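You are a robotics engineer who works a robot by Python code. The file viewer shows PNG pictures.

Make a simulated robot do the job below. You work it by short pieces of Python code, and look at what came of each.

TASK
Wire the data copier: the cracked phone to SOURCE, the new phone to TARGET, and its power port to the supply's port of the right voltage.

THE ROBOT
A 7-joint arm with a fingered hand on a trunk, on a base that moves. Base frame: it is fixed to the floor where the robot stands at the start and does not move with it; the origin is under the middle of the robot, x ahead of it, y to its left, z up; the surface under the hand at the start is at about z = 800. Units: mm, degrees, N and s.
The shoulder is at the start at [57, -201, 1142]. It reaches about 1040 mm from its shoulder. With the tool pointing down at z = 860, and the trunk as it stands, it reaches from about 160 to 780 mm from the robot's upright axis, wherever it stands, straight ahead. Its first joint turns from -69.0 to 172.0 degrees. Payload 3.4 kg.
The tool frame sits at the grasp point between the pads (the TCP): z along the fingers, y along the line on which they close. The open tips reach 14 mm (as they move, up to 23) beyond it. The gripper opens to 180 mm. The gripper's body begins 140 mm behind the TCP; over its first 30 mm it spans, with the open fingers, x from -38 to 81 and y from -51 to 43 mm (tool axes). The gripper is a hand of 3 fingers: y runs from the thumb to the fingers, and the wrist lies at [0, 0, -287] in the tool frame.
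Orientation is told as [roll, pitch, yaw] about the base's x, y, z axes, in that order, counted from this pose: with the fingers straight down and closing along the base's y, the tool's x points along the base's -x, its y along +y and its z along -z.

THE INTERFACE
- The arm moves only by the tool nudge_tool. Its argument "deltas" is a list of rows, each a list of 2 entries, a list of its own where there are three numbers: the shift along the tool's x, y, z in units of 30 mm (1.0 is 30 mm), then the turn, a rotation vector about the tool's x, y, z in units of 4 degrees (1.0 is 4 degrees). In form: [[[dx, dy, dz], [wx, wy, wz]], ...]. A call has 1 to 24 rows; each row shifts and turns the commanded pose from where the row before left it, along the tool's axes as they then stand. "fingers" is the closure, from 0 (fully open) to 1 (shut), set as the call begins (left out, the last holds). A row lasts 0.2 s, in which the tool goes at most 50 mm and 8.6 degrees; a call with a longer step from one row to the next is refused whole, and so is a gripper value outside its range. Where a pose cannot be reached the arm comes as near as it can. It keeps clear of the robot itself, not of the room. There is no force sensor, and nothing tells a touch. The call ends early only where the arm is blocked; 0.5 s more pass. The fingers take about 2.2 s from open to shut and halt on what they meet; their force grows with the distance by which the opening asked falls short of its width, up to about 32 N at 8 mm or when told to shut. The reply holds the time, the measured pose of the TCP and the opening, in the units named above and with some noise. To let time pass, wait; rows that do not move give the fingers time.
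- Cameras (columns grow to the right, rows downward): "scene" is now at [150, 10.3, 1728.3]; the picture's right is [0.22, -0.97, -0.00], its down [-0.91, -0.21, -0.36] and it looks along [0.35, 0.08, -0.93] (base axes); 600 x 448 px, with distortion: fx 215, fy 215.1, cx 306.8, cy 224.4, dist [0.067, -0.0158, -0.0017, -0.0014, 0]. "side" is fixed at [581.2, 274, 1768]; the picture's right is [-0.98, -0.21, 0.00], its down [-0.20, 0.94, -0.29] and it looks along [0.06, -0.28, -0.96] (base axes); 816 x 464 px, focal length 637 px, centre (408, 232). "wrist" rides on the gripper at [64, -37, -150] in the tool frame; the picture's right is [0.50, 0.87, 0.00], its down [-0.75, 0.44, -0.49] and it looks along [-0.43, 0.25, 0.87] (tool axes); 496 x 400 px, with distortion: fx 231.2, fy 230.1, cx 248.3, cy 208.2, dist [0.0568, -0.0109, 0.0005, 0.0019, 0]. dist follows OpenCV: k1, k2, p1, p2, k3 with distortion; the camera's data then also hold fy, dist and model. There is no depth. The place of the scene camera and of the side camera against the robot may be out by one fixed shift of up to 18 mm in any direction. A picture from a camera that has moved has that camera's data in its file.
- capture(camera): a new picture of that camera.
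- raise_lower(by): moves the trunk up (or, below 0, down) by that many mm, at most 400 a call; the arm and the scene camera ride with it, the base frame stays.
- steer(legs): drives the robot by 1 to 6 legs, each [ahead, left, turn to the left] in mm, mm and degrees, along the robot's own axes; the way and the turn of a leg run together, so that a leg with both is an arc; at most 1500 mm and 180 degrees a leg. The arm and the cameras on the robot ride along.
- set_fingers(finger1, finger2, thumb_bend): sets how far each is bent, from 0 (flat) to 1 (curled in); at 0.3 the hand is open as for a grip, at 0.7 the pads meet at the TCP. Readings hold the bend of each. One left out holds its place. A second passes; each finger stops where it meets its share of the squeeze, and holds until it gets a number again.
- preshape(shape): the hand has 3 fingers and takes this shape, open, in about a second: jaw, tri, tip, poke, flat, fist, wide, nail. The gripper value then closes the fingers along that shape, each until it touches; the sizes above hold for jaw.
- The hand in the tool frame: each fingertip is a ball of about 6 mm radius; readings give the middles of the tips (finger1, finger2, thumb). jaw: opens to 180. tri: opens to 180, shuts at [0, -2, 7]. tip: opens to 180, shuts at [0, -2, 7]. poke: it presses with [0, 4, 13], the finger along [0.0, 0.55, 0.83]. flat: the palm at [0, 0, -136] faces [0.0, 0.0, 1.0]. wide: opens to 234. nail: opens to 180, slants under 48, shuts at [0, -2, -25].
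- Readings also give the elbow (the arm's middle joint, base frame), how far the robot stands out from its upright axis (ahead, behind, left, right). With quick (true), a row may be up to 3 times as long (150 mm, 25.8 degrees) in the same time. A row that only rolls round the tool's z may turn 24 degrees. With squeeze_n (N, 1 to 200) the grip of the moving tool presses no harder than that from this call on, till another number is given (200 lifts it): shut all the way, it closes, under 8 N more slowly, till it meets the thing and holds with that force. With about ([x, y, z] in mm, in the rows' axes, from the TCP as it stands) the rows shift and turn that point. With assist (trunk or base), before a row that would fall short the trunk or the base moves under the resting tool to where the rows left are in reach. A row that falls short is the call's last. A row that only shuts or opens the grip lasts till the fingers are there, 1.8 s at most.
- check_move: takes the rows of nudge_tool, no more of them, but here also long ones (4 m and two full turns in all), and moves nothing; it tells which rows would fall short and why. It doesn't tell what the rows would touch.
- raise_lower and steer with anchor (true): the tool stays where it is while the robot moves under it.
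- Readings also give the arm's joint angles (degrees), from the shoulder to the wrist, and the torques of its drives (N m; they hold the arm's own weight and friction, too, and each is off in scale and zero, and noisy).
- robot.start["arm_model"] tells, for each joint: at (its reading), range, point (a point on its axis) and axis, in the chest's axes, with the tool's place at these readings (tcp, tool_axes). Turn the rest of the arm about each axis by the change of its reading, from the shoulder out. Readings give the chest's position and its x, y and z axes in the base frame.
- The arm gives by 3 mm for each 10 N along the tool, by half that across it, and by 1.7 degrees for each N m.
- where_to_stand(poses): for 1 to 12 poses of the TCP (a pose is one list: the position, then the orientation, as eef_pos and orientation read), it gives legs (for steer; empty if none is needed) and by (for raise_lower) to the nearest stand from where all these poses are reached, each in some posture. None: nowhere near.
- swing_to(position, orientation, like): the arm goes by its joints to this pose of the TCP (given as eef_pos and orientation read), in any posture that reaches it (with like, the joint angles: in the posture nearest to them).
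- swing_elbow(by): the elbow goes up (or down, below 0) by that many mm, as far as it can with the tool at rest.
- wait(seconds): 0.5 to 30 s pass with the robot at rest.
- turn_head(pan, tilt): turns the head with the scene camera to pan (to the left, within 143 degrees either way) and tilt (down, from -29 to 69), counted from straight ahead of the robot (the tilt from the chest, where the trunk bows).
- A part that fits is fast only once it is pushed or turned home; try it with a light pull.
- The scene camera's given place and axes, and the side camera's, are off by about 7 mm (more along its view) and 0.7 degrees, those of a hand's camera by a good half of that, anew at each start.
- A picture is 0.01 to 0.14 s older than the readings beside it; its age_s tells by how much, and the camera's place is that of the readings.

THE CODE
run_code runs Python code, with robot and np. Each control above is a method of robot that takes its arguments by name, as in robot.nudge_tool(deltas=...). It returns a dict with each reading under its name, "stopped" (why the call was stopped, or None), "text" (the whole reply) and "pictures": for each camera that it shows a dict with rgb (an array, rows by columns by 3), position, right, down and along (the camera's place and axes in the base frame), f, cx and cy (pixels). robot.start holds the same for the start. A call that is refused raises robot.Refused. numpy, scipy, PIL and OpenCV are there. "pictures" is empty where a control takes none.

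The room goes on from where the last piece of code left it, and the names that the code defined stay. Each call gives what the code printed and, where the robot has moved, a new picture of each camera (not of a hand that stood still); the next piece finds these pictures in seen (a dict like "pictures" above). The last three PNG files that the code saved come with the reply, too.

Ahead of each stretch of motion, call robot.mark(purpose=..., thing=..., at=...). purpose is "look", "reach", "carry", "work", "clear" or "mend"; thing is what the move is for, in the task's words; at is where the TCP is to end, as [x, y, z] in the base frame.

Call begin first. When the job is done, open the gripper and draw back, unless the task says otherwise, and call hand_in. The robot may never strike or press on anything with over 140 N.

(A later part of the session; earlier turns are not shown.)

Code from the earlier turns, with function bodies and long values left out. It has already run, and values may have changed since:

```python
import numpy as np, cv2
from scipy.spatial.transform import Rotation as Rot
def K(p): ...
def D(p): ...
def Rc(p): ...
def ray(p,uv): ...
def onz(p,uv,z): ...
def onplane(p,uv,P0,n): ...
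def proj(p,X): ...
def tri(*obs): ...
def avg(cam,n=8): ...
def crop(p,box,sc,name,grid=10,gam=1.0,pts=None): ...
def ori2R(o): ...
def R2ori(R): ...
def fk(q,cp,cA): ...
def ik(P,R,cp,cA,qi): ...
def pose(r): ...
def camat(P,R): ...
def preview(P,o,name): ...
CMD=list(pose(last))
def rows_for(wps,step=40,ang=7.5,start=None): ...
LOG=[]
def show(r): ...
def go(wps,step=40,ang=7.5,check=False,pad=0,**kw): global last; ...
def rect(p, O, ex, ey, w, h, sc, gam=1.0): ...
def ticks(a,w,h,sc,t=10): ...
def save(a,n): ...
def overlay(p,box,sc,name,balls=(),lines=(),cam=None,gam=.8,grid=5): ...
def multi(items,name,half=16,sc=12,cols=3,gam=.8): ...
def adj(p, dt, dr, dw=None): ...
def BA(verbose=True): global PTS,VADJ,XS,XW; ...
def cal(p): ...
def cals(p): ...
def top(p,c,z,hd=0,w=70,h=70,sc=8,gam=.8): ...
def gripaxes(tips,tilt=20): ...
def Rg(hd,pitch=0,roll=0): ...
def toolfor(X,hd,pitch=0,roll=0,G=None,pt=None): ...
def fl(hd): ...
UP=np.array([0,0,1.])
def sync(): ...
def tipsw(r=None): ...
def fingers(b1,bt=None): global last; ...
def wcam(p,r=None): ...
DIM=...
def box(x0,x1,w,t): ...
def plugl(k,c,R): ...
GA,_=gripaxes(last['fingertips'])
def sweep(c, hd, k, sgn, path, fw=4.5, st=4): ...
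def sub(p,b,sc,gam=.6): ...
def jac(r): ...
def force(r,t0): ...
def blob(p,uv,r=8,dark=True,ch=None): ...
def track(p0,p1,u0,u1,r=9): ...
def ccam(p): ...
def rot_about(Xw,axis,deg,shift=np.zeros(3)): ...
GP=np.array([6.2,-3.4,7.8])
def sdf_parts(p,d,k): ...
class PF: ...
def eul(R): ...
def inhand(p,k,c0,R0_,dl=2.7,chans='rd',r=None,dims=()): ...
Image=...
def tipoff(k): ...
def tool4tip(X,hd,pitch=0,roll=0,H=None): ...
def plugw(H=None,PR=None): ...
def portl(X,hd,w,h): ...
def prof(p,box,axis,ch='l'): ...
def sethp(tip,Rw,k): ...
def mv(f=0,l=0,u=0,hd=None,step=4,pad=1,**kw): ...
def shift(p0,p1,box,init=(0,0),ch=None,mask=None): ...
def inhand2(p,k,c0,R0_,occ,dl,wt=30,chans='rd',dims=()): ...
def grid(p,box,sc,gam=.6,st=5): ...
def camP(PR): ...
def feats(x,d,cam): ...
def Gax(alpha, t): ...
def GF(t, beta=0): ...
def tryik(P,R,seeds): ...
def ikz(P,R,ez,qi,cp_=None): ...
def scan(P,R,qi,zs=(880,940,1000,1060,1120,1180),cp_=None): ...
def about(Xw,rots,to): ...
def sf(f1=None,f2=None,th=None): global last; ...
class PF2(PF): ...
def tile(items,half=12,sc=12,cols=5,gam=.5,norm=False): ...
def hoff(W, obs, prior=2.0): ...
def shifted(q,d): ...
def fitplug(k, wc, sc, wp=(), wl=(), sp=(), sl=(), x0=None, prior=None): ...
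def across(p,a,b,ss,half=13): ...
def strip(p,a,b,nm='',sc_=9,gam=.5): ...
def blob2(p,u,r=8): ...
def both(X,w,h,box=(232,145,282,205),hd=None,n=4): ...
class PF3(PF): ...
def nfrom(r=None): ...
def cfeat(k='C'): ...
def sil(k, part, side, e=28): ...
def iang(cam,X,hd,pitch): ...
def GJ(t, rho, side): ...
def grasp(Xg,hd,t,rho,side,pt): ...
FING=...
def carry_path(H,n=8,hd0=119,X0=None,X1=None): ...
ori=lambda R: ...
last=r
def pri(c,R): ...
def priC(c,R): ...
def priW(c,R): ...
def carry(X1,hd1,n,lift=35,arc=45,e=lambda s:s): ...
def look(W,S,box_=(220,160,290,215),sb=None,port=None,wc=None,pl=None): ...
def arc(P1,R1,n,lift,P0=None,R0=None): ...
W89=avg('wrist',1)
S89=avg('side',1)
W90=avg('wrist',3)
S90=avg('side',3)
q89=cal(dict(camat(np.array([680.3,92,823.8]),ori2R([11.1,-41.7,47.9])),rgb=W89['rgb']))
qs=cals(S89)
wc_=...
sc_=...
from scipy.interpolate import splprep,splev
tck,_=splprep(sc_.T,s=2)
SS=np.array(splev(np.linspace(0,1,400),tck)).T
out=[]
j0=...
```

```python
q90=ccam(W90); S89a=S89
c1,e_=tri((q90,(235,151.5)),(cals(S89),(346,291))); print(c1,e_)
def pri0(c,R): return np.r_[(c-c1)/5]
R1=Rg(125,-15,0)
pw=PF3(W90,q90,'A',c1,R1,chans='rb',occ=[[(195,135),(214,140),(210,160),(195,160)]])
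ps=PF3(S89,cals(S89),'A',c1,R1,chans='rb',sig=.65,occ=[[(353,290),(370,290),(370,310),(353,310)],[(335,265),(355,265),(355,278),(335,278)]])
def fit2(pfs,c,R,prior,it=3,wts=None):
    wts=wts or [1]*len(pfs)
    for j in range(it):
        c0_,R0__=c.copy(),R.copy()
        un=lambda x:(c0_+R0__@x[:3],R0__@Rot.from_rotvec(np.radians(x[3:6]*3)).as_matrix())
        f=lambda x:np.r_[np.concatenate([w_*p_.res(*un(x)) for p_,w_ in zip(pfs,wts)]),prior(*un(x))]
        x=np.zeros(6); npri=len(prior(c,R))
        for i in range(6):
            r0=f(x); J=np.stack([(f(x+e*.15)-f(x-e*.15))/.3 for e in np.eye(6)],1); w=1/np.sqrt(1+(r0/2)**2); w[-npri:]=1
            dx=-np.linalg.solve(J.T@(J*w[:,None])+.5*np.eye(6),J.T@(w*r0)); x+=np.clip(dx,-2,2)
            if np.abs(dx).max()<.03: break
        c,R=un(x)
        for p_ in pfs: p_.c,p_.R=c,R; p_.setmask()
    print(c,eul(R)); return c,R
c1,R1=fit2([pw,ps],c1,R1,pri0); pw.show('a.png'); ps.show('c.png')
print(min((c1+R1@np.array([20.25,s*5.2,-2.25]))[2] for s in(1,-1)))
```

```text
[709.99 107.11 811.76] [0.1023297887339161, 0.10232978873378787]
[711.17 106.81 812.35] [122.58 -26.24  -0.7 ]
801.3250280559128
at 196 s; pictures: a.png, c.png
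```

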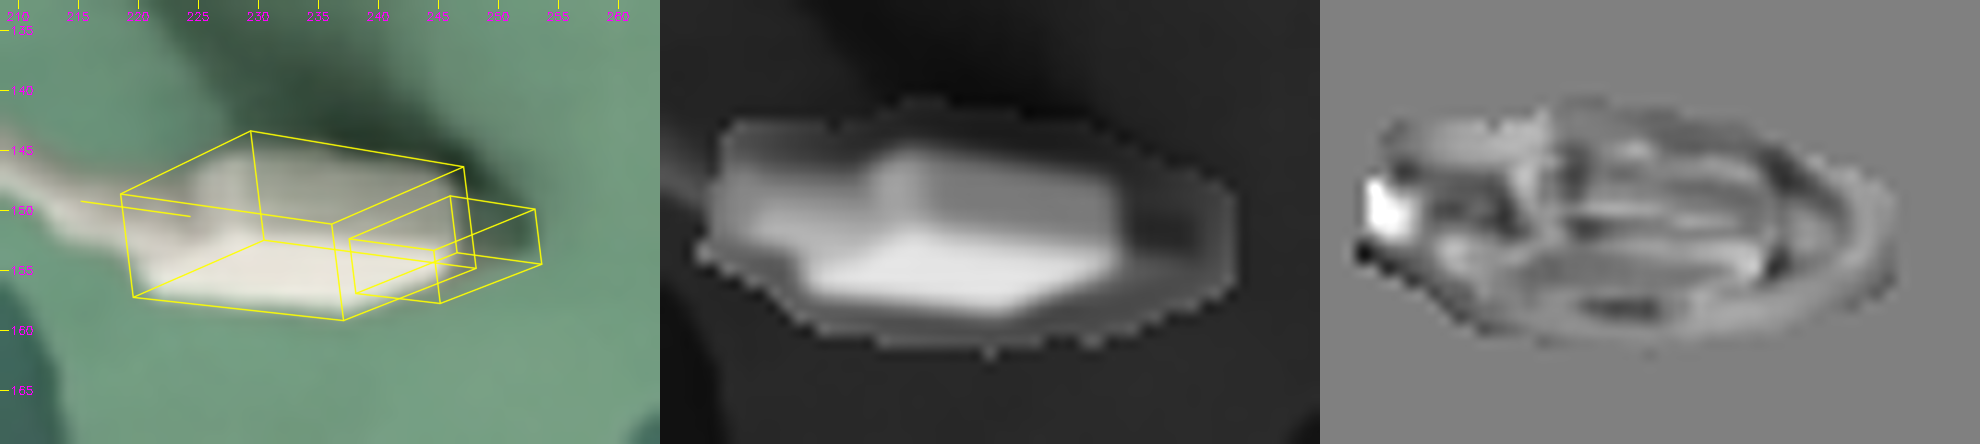

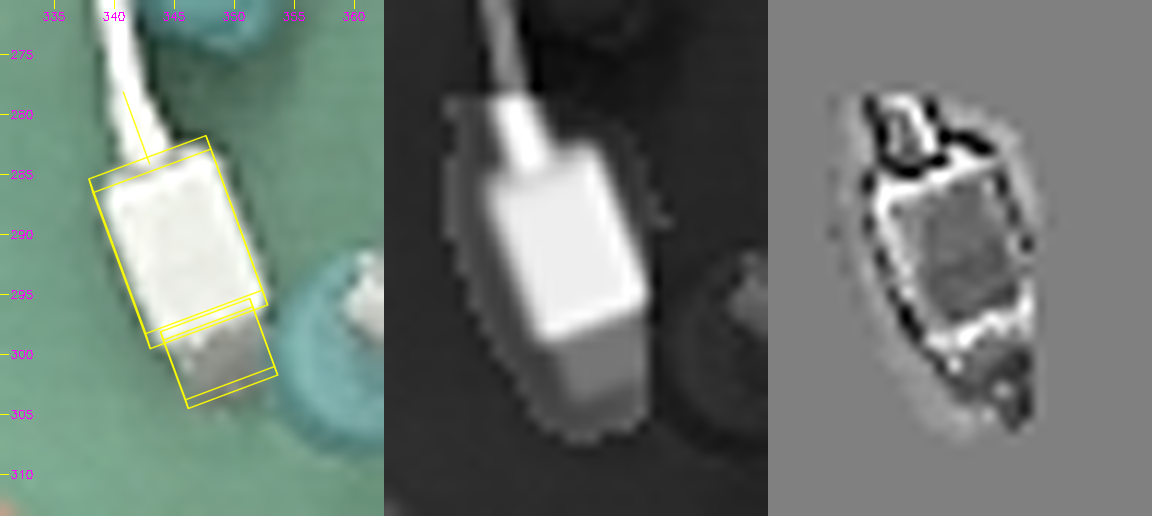

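```python
w90=np.array([(215,149.3),(205,145),(196,139.5),(188,131),(180,118),(170,98),(160,78),(150,57),(141,36),(135,18),(133,2)],float)
tck2,_=splprep(w90.T,s=1); WW=np.array(splev(np.linspace(0,1,200),tck2)).T
cord=[]
for v in SS[14:130:10]:
    es=[tri((q90,u_),(cals(S89),v)) for u_ in WW]; es=[(e[0]+(100 if (X[2]<795 or X[2]>850) else 0),X) for X,e in es]; j=int(np.argmin([e[0] for e in es])); print(v.round(1),WW[j].round(),es[j][1].round(1),round(es[j][0],2),((es[j][1]-c1)@R1).round(1))
    if es[j][0]<1: cord.append(es[j][1])
cord=np.array(cord)
def sidegrip(c,Rp,t,rho,mid,side=1,fm=np.array([0,3.7,7.6])):
    R=Rp@Rot.from_euler('x',side*(rho-90),degrees=True).as_matrix()@GF(t,180 if side>0 else 0).T
    return c+Rp@np.array(mid,float)-R@fm,R
FING.update(t1=(6.4,3.7,7.6),t2=(-6.4,3.7,7.6))
def segd(a,b,P):
    d=b-a; s=np.clip((P-a)@d/(d@d),0,1); return np.linalg.norm(P-a-s[:,None]*d,axis=1).min()
cd=np.vstack([np.linspace(cord[i],cord[i+1],6) for i in range(len(cord)-1)])
for phi in (0,15,30,45):
    Rp=Rg(122.6,-26,phi); P,R=sidegrip(c1,Rp,46,12,[-2.5,1,-10]); F_={n:P+R@np.array(v) for n,v in FING.items()}; dz=max(0,808-min(F_['t1'][2],F_['t2'][2],F_['d2'][2]-1,F_['d1'][2]-1)); F_={n:v+UP*dz for n,v in F_.items()}
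    print(phi,round(dz,1),{n:round(v[2]) for n,v in F_.items()},[round(segd(F_[a],F_[b],cd),1) for a,b in(('t1','d1'),('d1','m1'),('m1','b1'))])
```

```text
[340.7 276. ] [213. 149.] [721.6  88.3 823.1] 0.16 [-23.8   1.1   0.3]
[339.4 270.1] [205. 145.] [725.4  80.5 825.7] 0.09 [-32.7   2.2  -1.2]
[338.4 264.2] [196. 139.] [728.9  72.1 826.6] 0.02 [-41.1   3.8  -4.3]
[337.8 258.3] [188. 130.] [732.3  62.9 825.4] 0.08 [-49.1   6.   -9.6]
[337.6 252.4] [179. 117.] [735.2  53.1 822.1] 0.01 [-56.5   8.9 -16.9]
[338.  246.4] [171.  99.] [737.8  42.5 816.9] 0.05 [-63.5  12.5 -26. ]
[338.8 240.4] [162.  82.] [739.4  32.1 813.2] 0.03 [-70.5  16.9 -33.6]
[340.3 234.5] [153.  65.] [739.7  21.8 811.2] 0.03 [-77.5  22.2 -39.3]
[342.4 228.8] [145.  46.] [739.   11.5 809.7] 0.02 [-84.2  28.4 -44.2]
[345.4 223.7] [138.  29.] [736.1   2.6 810. ] 0.03 [-89.8  35.6 -46.4]
[349.8 220.2] [138.  26.] [729.7  -2.4 816.9] 0.0 [-93.5  43.7 -40.5]
[355.5 218.7] [145.  47.] [719.2  -2.2 831.9] 0.01 [-94.9  52.2 -24.3]
0 9.9 {'t1': 815, 'd1': 818, 'm1': 835, 'b1': 873, 't2': 813, 'd2': 809, 'm2': 820, 'b2': 862, 'tt': 824, 'mt': 901, 'cam': 931, 'wrist': 949} [np.float64(6.9), np.float64(0.6), np.float64(16.5)]
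15 3.1 {'t1': 808, 'd1': 813, 'm1': 835, 'b1': 885, 't2': 808, 'd2': 813, 'm2': 834, 'b2': 885, 'tt': 818, 'mt': 902, 'cam': 936, 'wrist': 987} [np.float64(12.2), np.float64(7.7), np.float64(16.5)]
30 2.7 {'t1': 808, 'd1': 816, 'm1': 843, 'b1': 904, 't2': 810, 'd2': 823, 'm2': 854, 'b2': 911, 'tt': 818, 'mt': 905, 'cam': 943, 'wrist': 1027} [np.float64(13.5), np.float64(12.3), np.float64(22.7)]
45 1.8 {'t1': 808, 'd1': 819, 'm1': 851, 'b1': 919, 't2': 811, 'd2': 833, 'm2': 871, 'b2': 933, 'tt': 817, 'mt': 903, 'cam': 946, 'wrist': 1058} [np.float64(14.6), np.float64(16.1), np.float64(29.2)]
at 196 s; pictures: none, as the robot has not moved
```

```python
Rp=Rg(122.6,-26,28); Pf,Rf=sidegrip(c1+UP*2.7,Rp,46,12,[-2.5,1,-10]); f1_,l1_=fl(122.6)
robot.mark(purpose="mend",thing="white cable, USB-A plug: grip anew",at=[float(v) for v in Pf])
sf(.70,.70,.63)
tp=np.array(last['fingertips'])
def clear(P,R,c=c1,Rq=R1,k='A'):
    X=(P+tp@R.T-c)@Rq; return X.round(1),(sdf_parts(X,DIM[k],k).min(-1)-6).round(1),(P+tp@R.T)[:,2].round(1)
Pa=Pf-12*f1_+12*l1_+UP*22; Pb=Pf-12*f1_+12*l1_+UP*1; Pc=Pf-11*f1_+UP*.3
for P in (Pa,Pb,Pc,Pf): print(clear(P,Rf))
wps=arc(Pa,Rf,7,6)
rows,end=rows_for(wps+[(Pb,Rf,11),(Pc,Rf,6)],45,8.5); print(len(rows),np.degrees(Rot.from_matrix(CMD[1].T@Rf).magnitude())); print(robot.check_move(deltas=rows)['text'])
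r=go(wps,step=45,ang=8.5)
W91=avg('wrist',3); S91=avg('side',2); q=ccam(W91); t0=np.array(r['joint torques'])
box_=(200,130,290,215)
overlay(W91,box_,11,'c.png',[(x,6) for x in CMD[0]+tp@CMD[1].T],plugl('A',c1,R1),cam=q,gam=.8); save(np.hstack([np.array(Image.open('c.png')),grid(W91,box_,11,.8)]),'c.png')
```

```text
bend [0.7, 0.69, 0.63] tips [[5.1, 2.6, 8.2], [-7.3, 3.9, 6.7], [0.3, -23.1, 7.5]] pos [678.4, 91.3, 861.2] [10.8, -41.6, 47.9] None
(array([[-27.3,  13.6,   6.8],
       [-19.7,  22.1,  12.4],
       [-24.5,  -0.1,  28.9]]), array([ 6.7, 14.2, 20.3]), array([830.4, 832. , 849.1]))
(array([[-18. ,  13.9, -12. ],
       [-10.5,  22.3,  -6.4],
       [-15.2,   0.1,  10.1]]), array([7.8, 9.1, 1.1]), array([809.4, 811. , 828.1]))
(array([[-16.8,   1.9, -12.3],
       [ -9.3,  10.3,  -6.8],
       [-14. , -11.9,   9.7]]), array([ 3.6, -1.5,  3.1]), array([808.7, 810.3, 827.4]))
(array([[ -6.8,   1.8,  -7.7],
       [  0.7,  10.2,  -2.2],
       [ -4. , -11.9,  14.3]]), array([-2.3, -3.6,  5.8]), array([808.4, 810. , 827.1]))
19 99.45617918121293
every row is in reach
fingertips at the last pose, as now bent (base frame): [[721.0, 88.0, 809.0], [709.0, 92.0, 810.0], [726.0, 107.0, 827.0]]
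t 200.4 pos [705.3, 79.8, 837.8] ori [-43.9, -6.4, 156.1] w 10.8 stop None
 tips [[5.1, 2.6, 8.2], [-7.3, 3.9, 6.7], [0.3, -23.1, 7.5]] q [82.8, 62.5, -91.6, 88.5, -55.5, 49.7, -56.4] tq [16.9, 3.4, 12.26, 0.88, 0.93, -0.24, -0.32] cmd [705.8  79.5 838.6] [-43.9  -6.4 156.3]
at 200 s; pictures: scene, wrist, side, c.png
```

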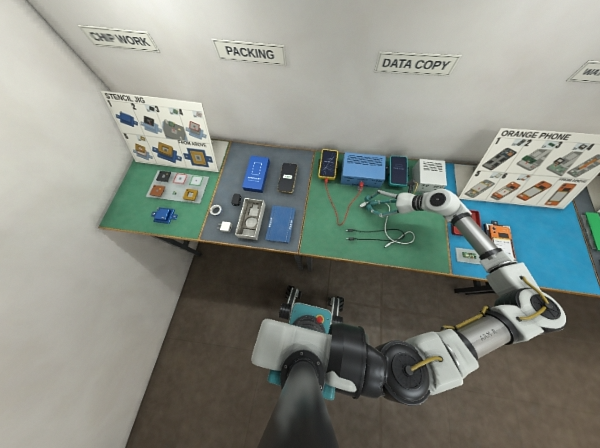

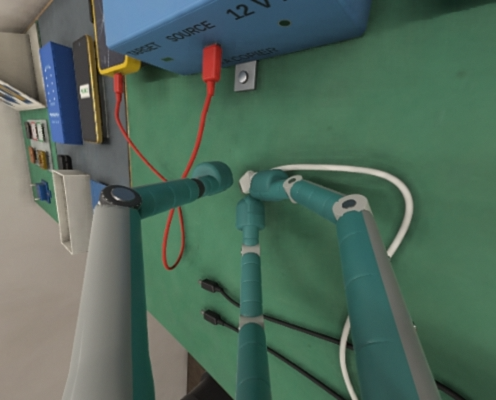

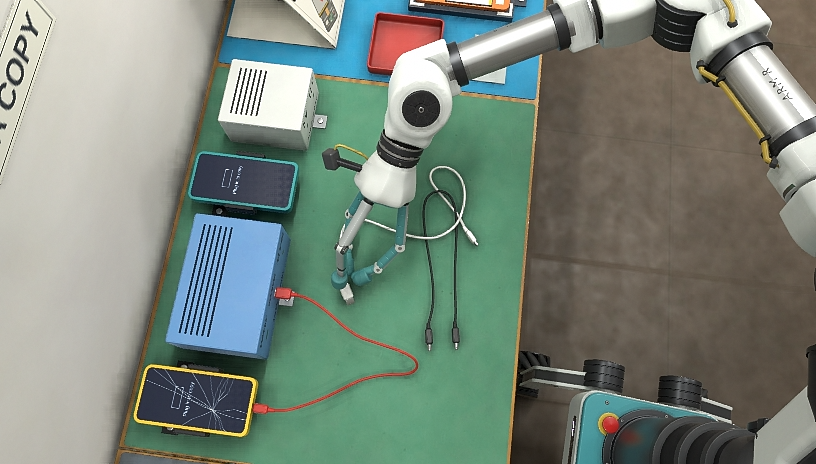

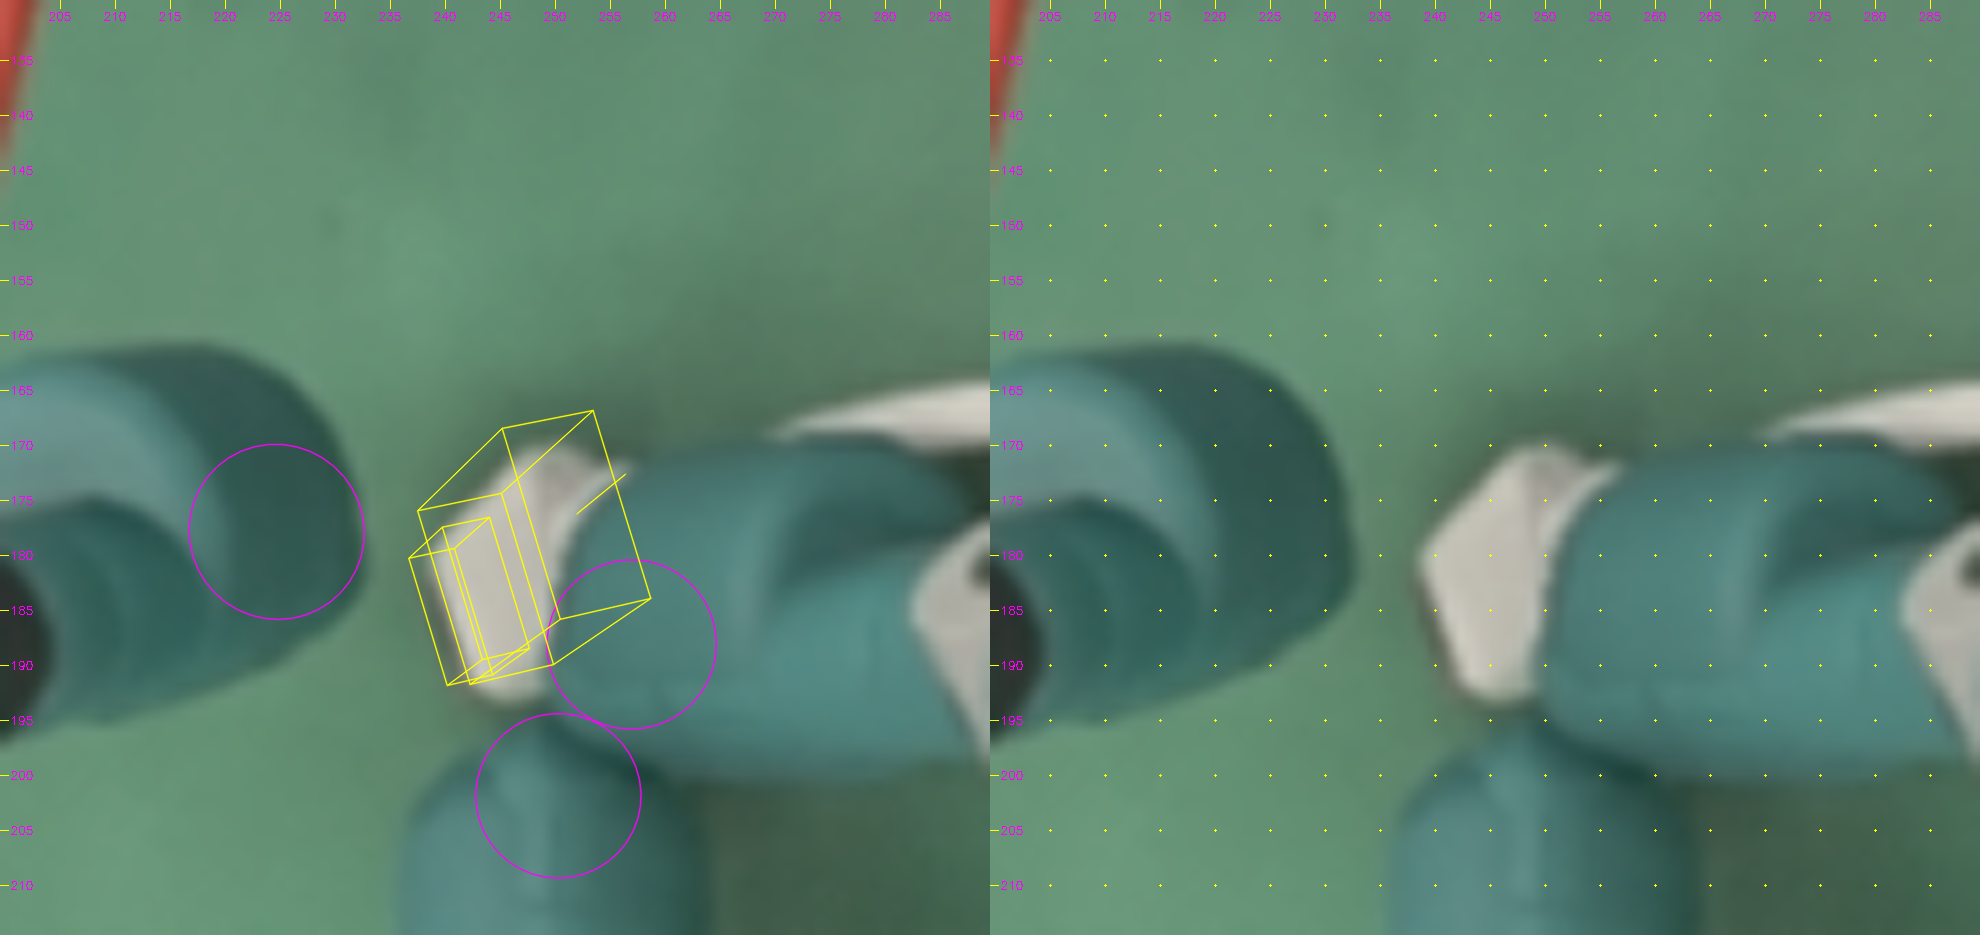

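```python
sh=1.5*l1_
for P in (Pa,(Pa+Pb)/2,Pb,Pc,Pf):
    F_={n:P+Rf@np.array(v) for n,v in FING.items()}; print([round(segd(F_[a],F_[b],cd),1) for a,b in(('t1','d1'),('d1','m1'),('m1','b1'))])
r=go([(Pb+sh+UP*.5,Rf,11),(Pc+sh+UP*.3,Rf,6),(Pc+sh+f1_*6+UP*.3,Rf,3)],pad=1); print(force(r,t0))
W92=avg('wrist',3); S92=avg('side',2); q=ccam(W92)
box_=(210,150,290,215)
overlay(W92,box_,12,'c.png',[(x,6) for x in CMD[0]+np.array(r['fingertips'])@CMD[1].T],plugl('A',c1+sh,R1),cam=q,gam=.8); save(np.hstack([np.array(Image.open('c.png')),grid(W92,box_,12,.8)]),'c.png')
save(np.hstack([grid(S91,(320,255,380,315),14,.8),grid(S92,(320,255,380,315),14,.8)]),'a.png')
```

```text
[np.float64(13.7), np.float64(24.3), np.float64(31.9)]
[np.float64(13.4), np.float64(19.1), np.float64(21.4)]
[np.float64(17.8), np.float64(10.6), np.float64(11.2)]
[np.float64(8.2), np.float64(7.5), np.float64(18.2)]
[np.float64(13.3), np.float64(11.8), np.float64(21.9)]
t 202.1 pos [712.2, 91.3, 817.5] ori [-43.9, -6.5, 156.0] w 10.9 stop None
 tips [[5.1, 2.6, 8.2], [-7.3, 3.9, 6.7], [0.3, -23.1, 7.5]] q [82.1, 60.3, -93.7, 86.8, -54.6, 47.3, -57.8] tq [18.24, 2.68, 11.71, 0.93, 0.89, -0.29, -0.21] cmd [710.9  91.1 817.2] [-43.9  -6.4 156.3]
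(array([-0.4, -0.7,  0.5]), array([ 1.5, -0.3, -0.4, -0.1, -0. ,  0. ,  0.1]))
at 202 s; pictures: scene, wrist, side, c.png, a.png
```

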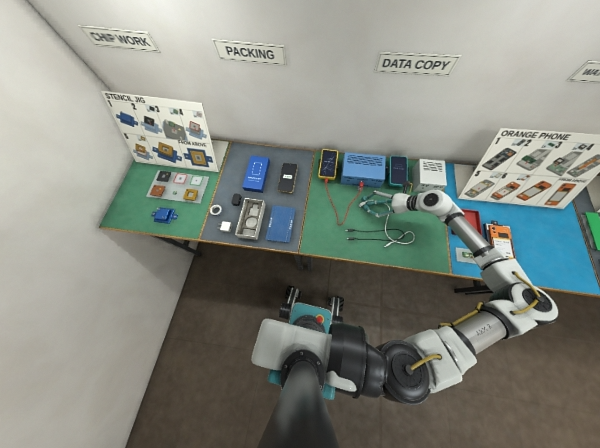

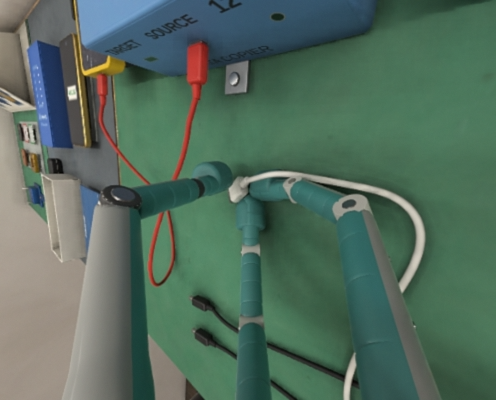

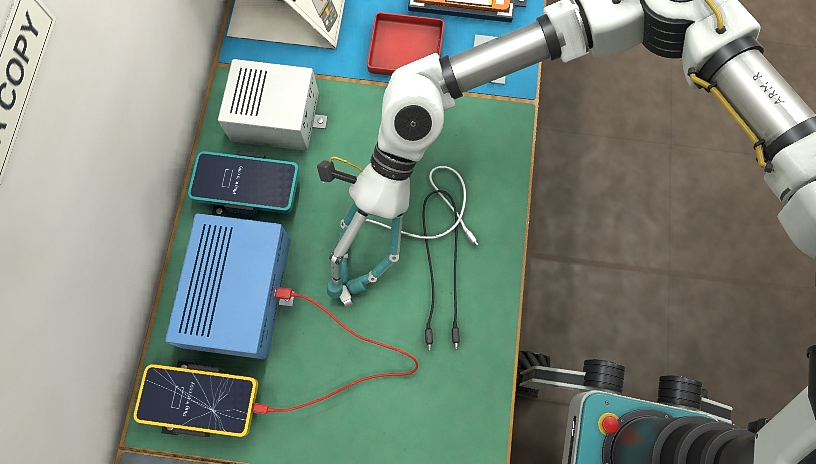

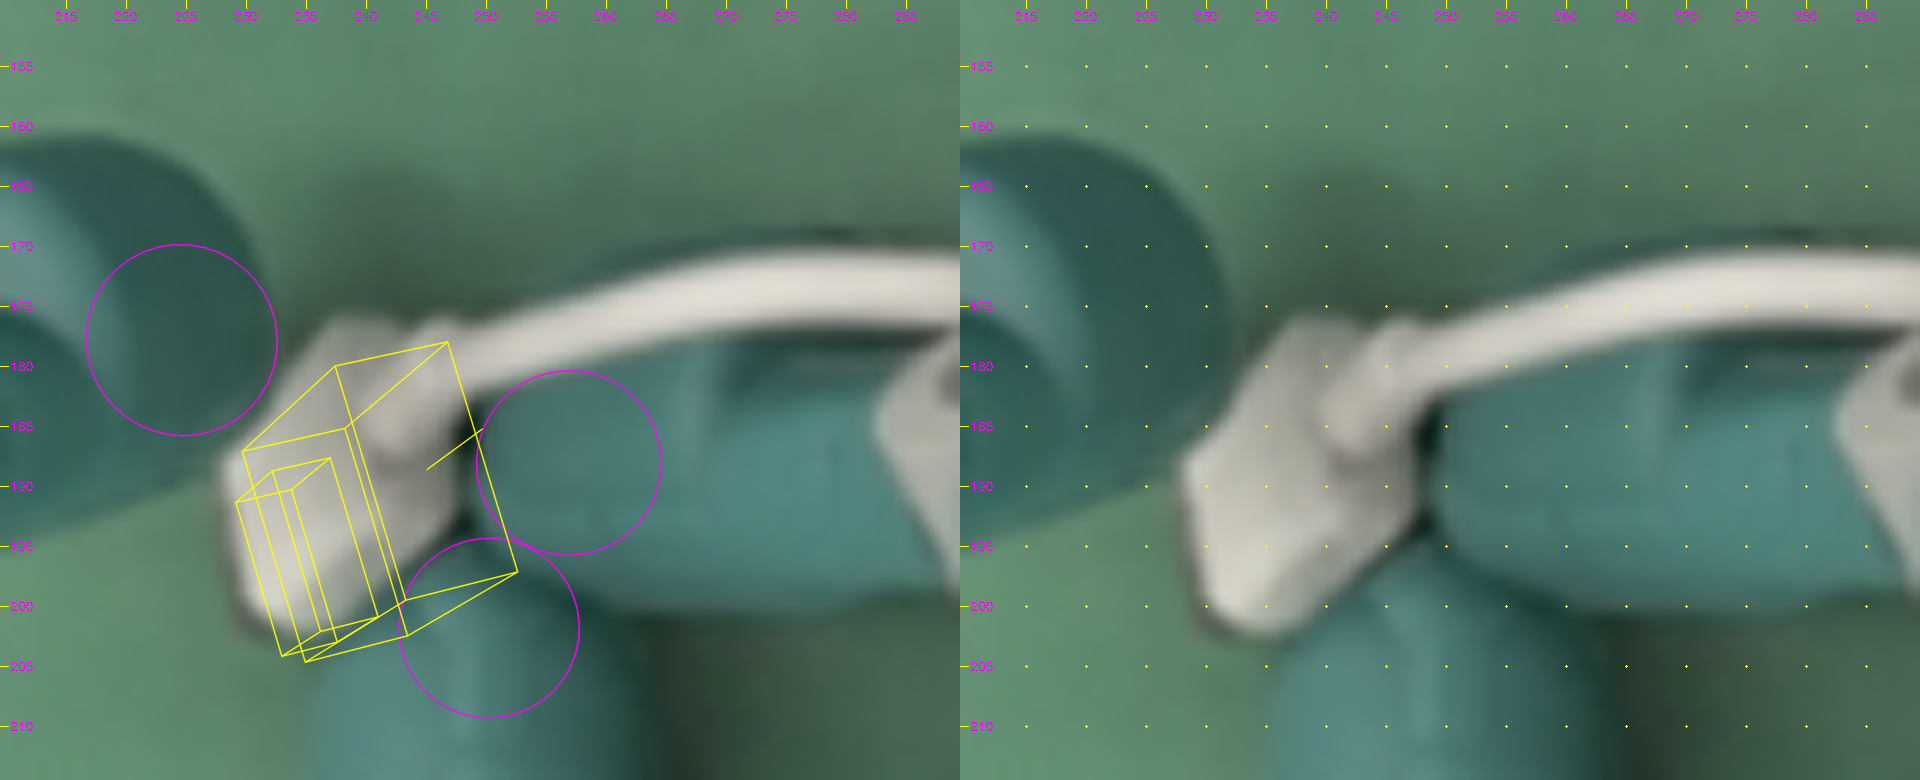

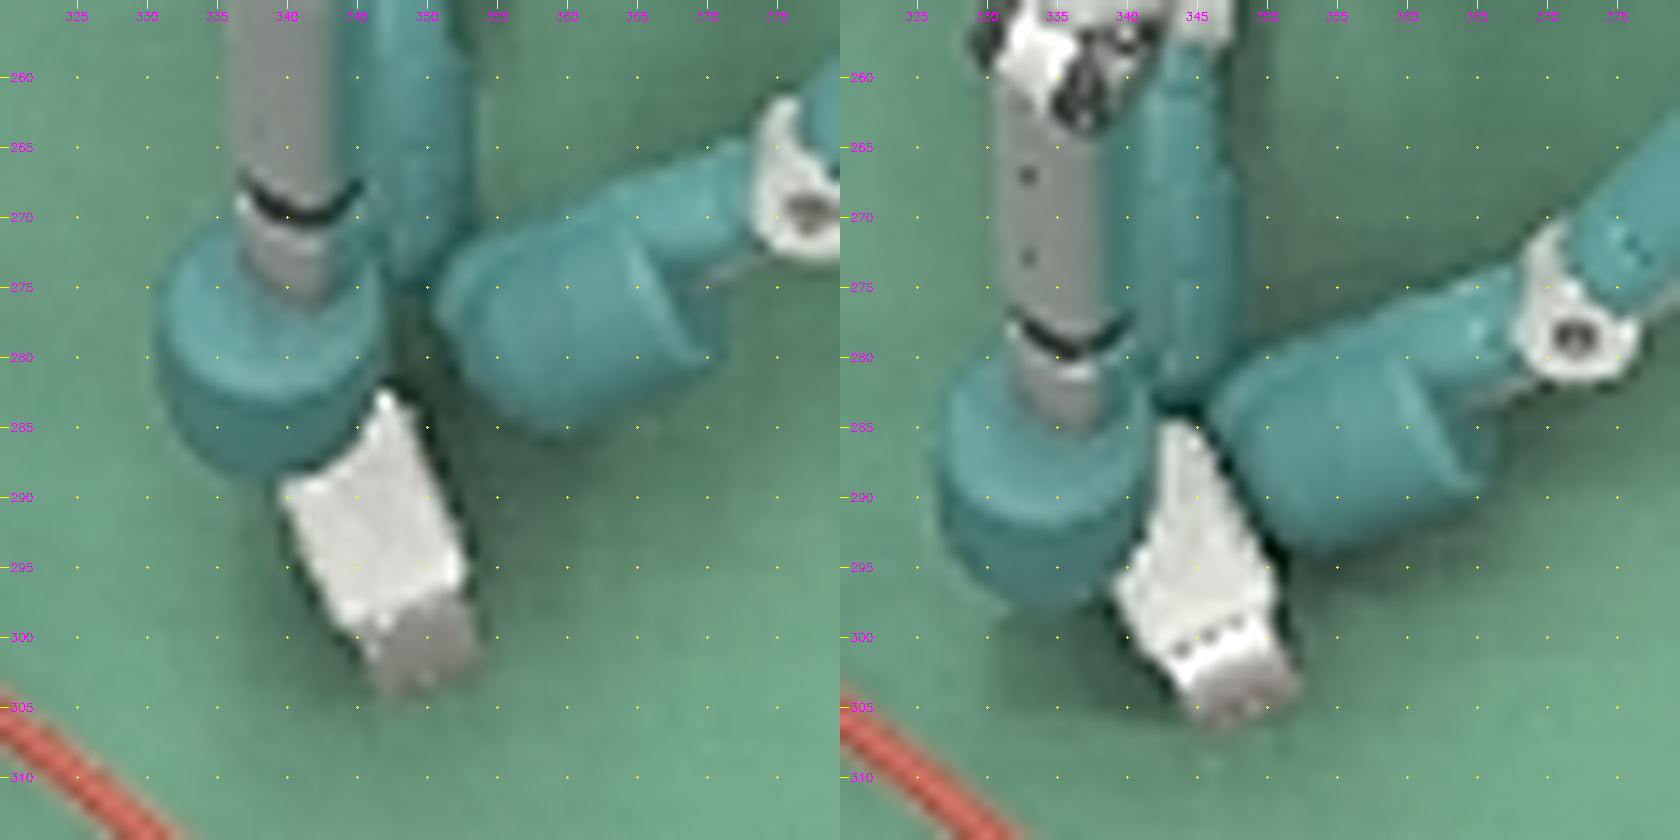

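```python
def refit(W,S,c,R,wocc,socc,k='A',d=np.zeros(3),pr=4):
    pw=PF3(W,shifted(ccam(W),d),k,c,R,chans='rb',occ=wocc); ps=PF3(S,cals(S),k,c,R,chans='rb',sig=.65,occ=socc)
    cc,RR=fit2([pw,ps],c,R,lambda c_,R_:np.r_[(c_-c)/pr]); pw.show('a.png'); ps.show('c.png'); return cc,RR
dH=-sh
c2,R2=refit(W92,S92,c1+3*f1_-2*l1_+UP*1,Rg(128,-27,12),[[(247,170),(270,165),(270,210),(238,210),(237,203),(249,193)],[(215,165),(232,165),(232,182),(227,187),(215,192)]],[[(325,275),(342.5,275),(342,290),(339,297),(325,300)],[(342,270),(365,270),(365,297),(352,296),(346,285),(342,284)]],d=dH)
print(clear(CMD[0]+dH,CMD[1],c2,R2))
```

```text
[713.07 110.17 813.38] [127.39 -21.02   7.14]
(array([[-13.2,   5.2, -10.5],
       [ -4.6,  13.5,  -6.5],
       [ -9.5,  -6.5,  12.6]]), array([1.6, 0.8, 2.7]), array([809. , 810.6, 827.7]))
at 202 s; pictures: a.png, c.png
```

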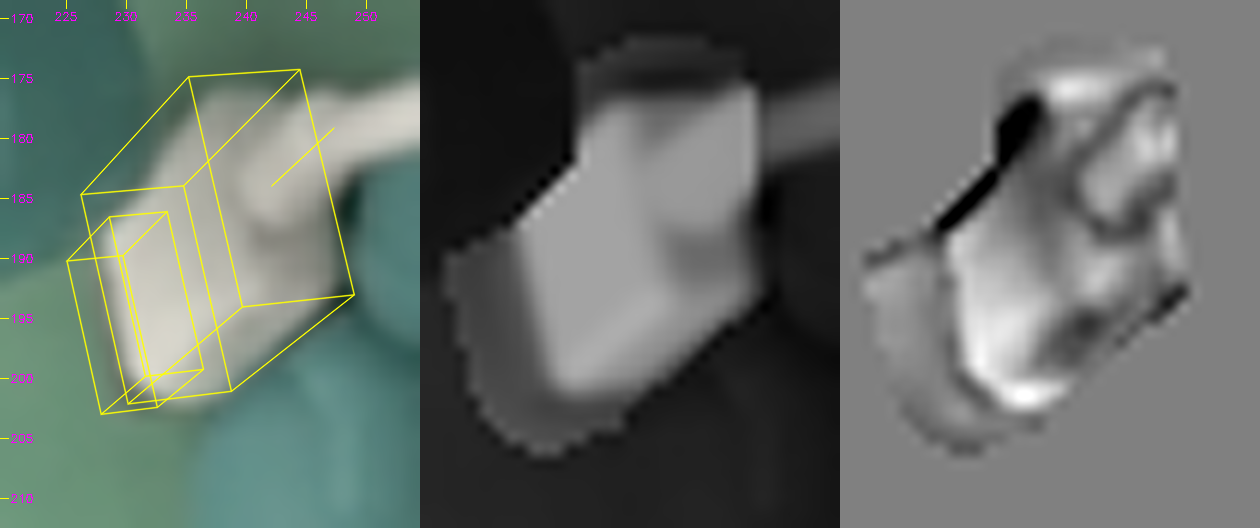

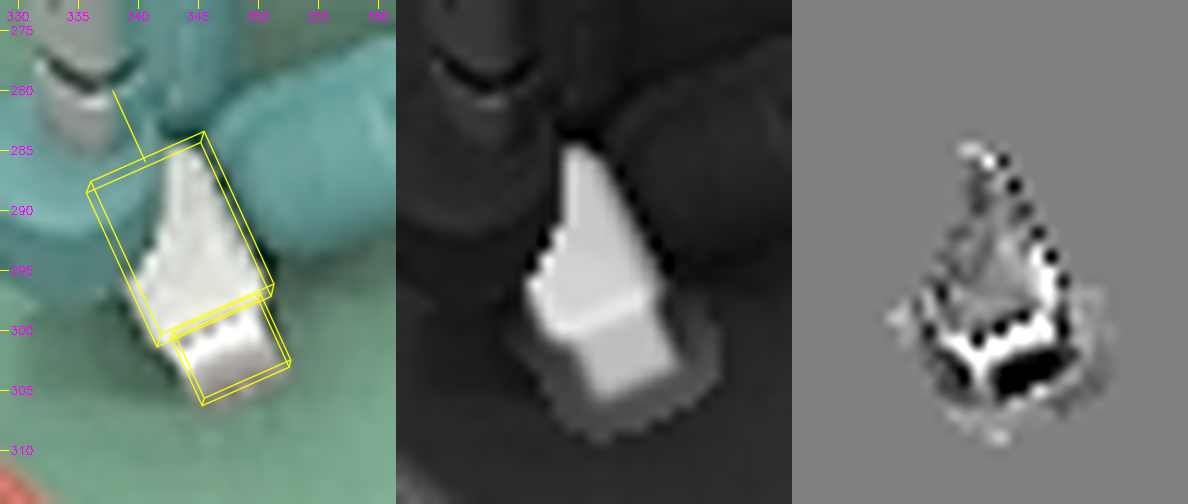

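```python
fm=(tp[0]+tp[1])/2; FING.update(t1=tuple(tp[0]),t2=tuple(tp[1]))
def handat(t,p,phi,ax,lat,z=808.3,hd=122.6,c=c1):
    R=Rg(hd,p,phi)@Rot.from_euler('x',12-90,degrees=True).as_matrix()@GF(t,180).T
    f_,l_=fl(hd); P=c+f_*ax+l_*lat-R@fm; P[2]+=z-(P+tp@R.T)[:2,2].min(); return P,R
for t,p,phi in [(46,-26,20),(40,-26,20),(36,-26,20),(40,-35,25),(46,-35,25),(46,-42,30),(36,-20,15)]:
    print(t,p,phi)
    for ax in(-18,-12,-6):
        P,R=handat(t,p,phi,ax,2.5); F_={n:P+R@np.array(v) for n,v in FING.items()}; X,s,z=clear(P,R)
        sl_=[(F_[n]-c1)@l1_ for n in('d1','m1')]
        print('   ',ax,X[0],X[1],X[2],s,z,[float(round(segd(F_[a],F_[b],cd),1)) for a,b in(('t1','d1'),('d1','m1'))],np.round(sl_),round(F_['d1'][2]),round(F_['d2'][2]))
```

```text
46 -26 20
    -18 [-18.2  -1.9 -13.5] [-10.7   7.2  -9.2] [-15.5 -12.5  10.2] [ 4.9 -0.4  4.5] [808.3 808.8 828.5] [6.5, 2.1] [10. 32.] 814 816
    -12 [-12.8  -1.9 -10.9] [-5.3  7.1 -6.5] [-10.1 -12.5  12.9] [ 1.8 -3.3  4.8] [808.3 808.8 828.5] [9.3, 4.6] [10. 32.] 814 816
    -6 [-7.4 -2.  -8.2] [ 0.1  7.1 -3.9] [ -4.7 -12.5  15.6] [-1.8 -5.7  7.1] [808.3 808.8 828.5] [11.5, 6.9] [10. 32.] 814 816
40 -26 20
    -18 [-18.7  -1.6 -13.3] [-10.2   6.8  -9.5] [-15.6 -12.4  10.3] [ 4.7 -0.3  4.6] [808.7 808.3 828.6] [6.4, 5.7] [14. 40.] 816 814
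    -12 [-13.3  -1.6 -10.7] [-4.8  6.8 -6.8] [-10.2 -12.4  12.9] [ 1.7 -3.1  4.8] [808.7 808.3 828.6] [9.5, 8.3] [14. 40.] 816 814
    -6 [-7.9 -1.6 -8. ] [ 0.6  6.8 -4.1] [ -4.8 -12.5  15.6] [-2.  -5.7  7.1] [808.7 808.3 828.6] [11.9, 10.8] [14. 40.] 816 814
36 -26 20
    -18 [-19.1  -1.3 -12.9] [-10.    6.6  -9.4] [-15.8 -12.3  10.6] [ 4.3 -0.5  4.8] [809.3 808.3 828.9] [7.8, 7.8] [16. 45.] 817 813
    -12 [-13.7  -1.3 -10.3] [-4.6  6.5 -6.7] [-10.4 -12.4  13.2] [ 1.2 -3.2  5.1] [809.3 808.3 828.9] [10.5, 10.5] [16. 45.] 817 813
    -6 [-8.4 -1.4 -7.6] [ 0.8  6.5 -4.1] [ -5.  -12.4  15.9] [-2.4 -5.8  7.3] [809.3 808.3 828.9] [11.8, 12.7] [16. 45.] 817 813
40 -35 25
    -18 [-19.2  -1.4 -12.6] [-10.1   6.6  -9.4] [-12.5 -14.2   9.2] [ 4.  -0.4  3.7] [809.6 808.3 826.3] [5.6, 6.3] [15. 40.] 823 817
    -12 [-13.8  -1.4  -9.9] [-4.7  6.6 -6.8] [ -7.2 -14.3  11.8] [ 1.  -3.2  4.9] [809.6 808.3 826.3] [7.6, 7.8] [15. 40.] 823 817
    -6 [-8.4 -1.4 -7.3] [ 0.7  6.6 -4.1] [ -1.8 -14.3  14.5] [-2.7 -5.8  7.1] [809.6 808.3 826.3] [9.4, 9.6] [15. 40.] 823 817
46 -35 25
    -18 [-18.5  -1.7 -13.4] [-10.3   7.   -9.5] [-12.2 -14.3   8.7] [ 4.7 -0.2  3.3] [808.6 808.3 825.7] [2.6, 2.6] [11. 33.] 821 818
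    -12 [-13.1  -1.7 -10.7] [-4.9  7.  -6.9] [ -6.8 -14.3  11.3] [ 1.7 -3.   4.6] [808.6 808.3 825.7] [4.9, 4.7] [11. 33.] 821 818
    -6 [-7.7 -1.8 -8.1] [ 0.5  6.9 -4.2] [ -1.5 -14.4  14. ] [-1.9 -5.5  6.7] [808.6 808.3 825.7] [7.3, 6.8] [11. 33.] 821 818
46 -42 30
    -18 [-18.9  -1.5 -13. ] [-10.1   6.7  -9.4] [-10.3 -16.    7. ] [ 4.3 -0.4  3.4] [809.1 808.3 823.4] [3.5, 5.8] [12. 34.] 827 821
    -12 [-13.5  -1.5 -10.3] [-4.8  6.7 -6.8] [ -4.9 -16.    9.7] [ 1.3 -3.1  4.7] [809.1 808.3 823.4] [5.3, 6.3] [12. 34.] 827 821
    -6 [-8.2 -1.5 -7.7] [ 0.6  6.7 -4.1] [  0.5 -16.1  12.3] [-2.3 -5.7  6.5] [809.1 808.3 823.4] [6.8, 7.4] [12. 34.] 827 821
36 -20 15
    -18 [-18.9  -1.4 -13.2] [-10.1   6.7  -9.4] [-18.1 -10.4  11.4] [ 4.5 -0.4  6. ] [808.9 808.3 830.7] [9.9, 6.8] [15. 44.] 812 810
    -12 [-13.5  -1.5 -10.5] [-4.7  6.7 -6.8] [-12.7 -10.4  14. ] [ 1.5 -3.2  5.5] [808.9 808.3 830.7] [13.0, 10.6] [15. 44.] 812 810
    -6 [-8.1 -1.5 -7.9] [ 0.7  6.6 -4.1] [ -7.3 -10.4  16.7] [-2.1 -5.8  7.4] [808.9 808.3 830.7] [13.6, 14.1] [15. 44.] 812 810
at 202 s; pictures: none, as the robot has not moved
```

```python
Pq=lambda ax,lat,z=808.0:(handat(40,-24,18,ax,lat,z)[0]+sh,handat(40,-24,18,ax,lat,z)[1])
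r=go([(*Pq(-20,6,808.3),6),(*Pq(-20,0.5),5),(*Pq(-6,0.5),3.5)],ang=5,pad=1); print(force(r,t0))
W93=avg('wrist',3); S93=avg('side',2); q=ccam(W93)
overlay(W93,box_,12,'c.png',[(x,6) for x in CMD[0]+np.array(r['fingertips'])@CMD[1].T],plugl('A',c1+sh,R1),cam=q,gam=.8); save(np.hstack([np.array(Image.open('c.png')),grid(W93,box_,12,.8)]),'c.png')
save(np.hstack([grid(S92,(320,255,380,315),14,.8),grid(S93,(320,255,380,315),14,.8)]),'a.png')
```

```text
t 204.3 pos [713.0, 96.3, 815.2] ori [-52.1, 0.9, 156.5] w 10.8 stop None
 tips [[5.1, 2.6, 8.2], [-7.3, 3.9, 6.7], [0.3, -23.1, 7.5]] q [73.4, 64.0, -88.7, 92.0, -50.5, 36.4, -70.1] tq [16.63, 5.78, 11.59, 1.7, 0.76, -0.27, -0.2] cmd [712.   96.7 815.3] [-52.3   1.  156.4]
(array([ 0.8,  1.3, -0.3]), array([-0.2,  1.5, -0.5,  1.1, -0.1, -0.1,  0.1]))
at 204 s; pictures: scene, wrist, side, c.png, a.png
```

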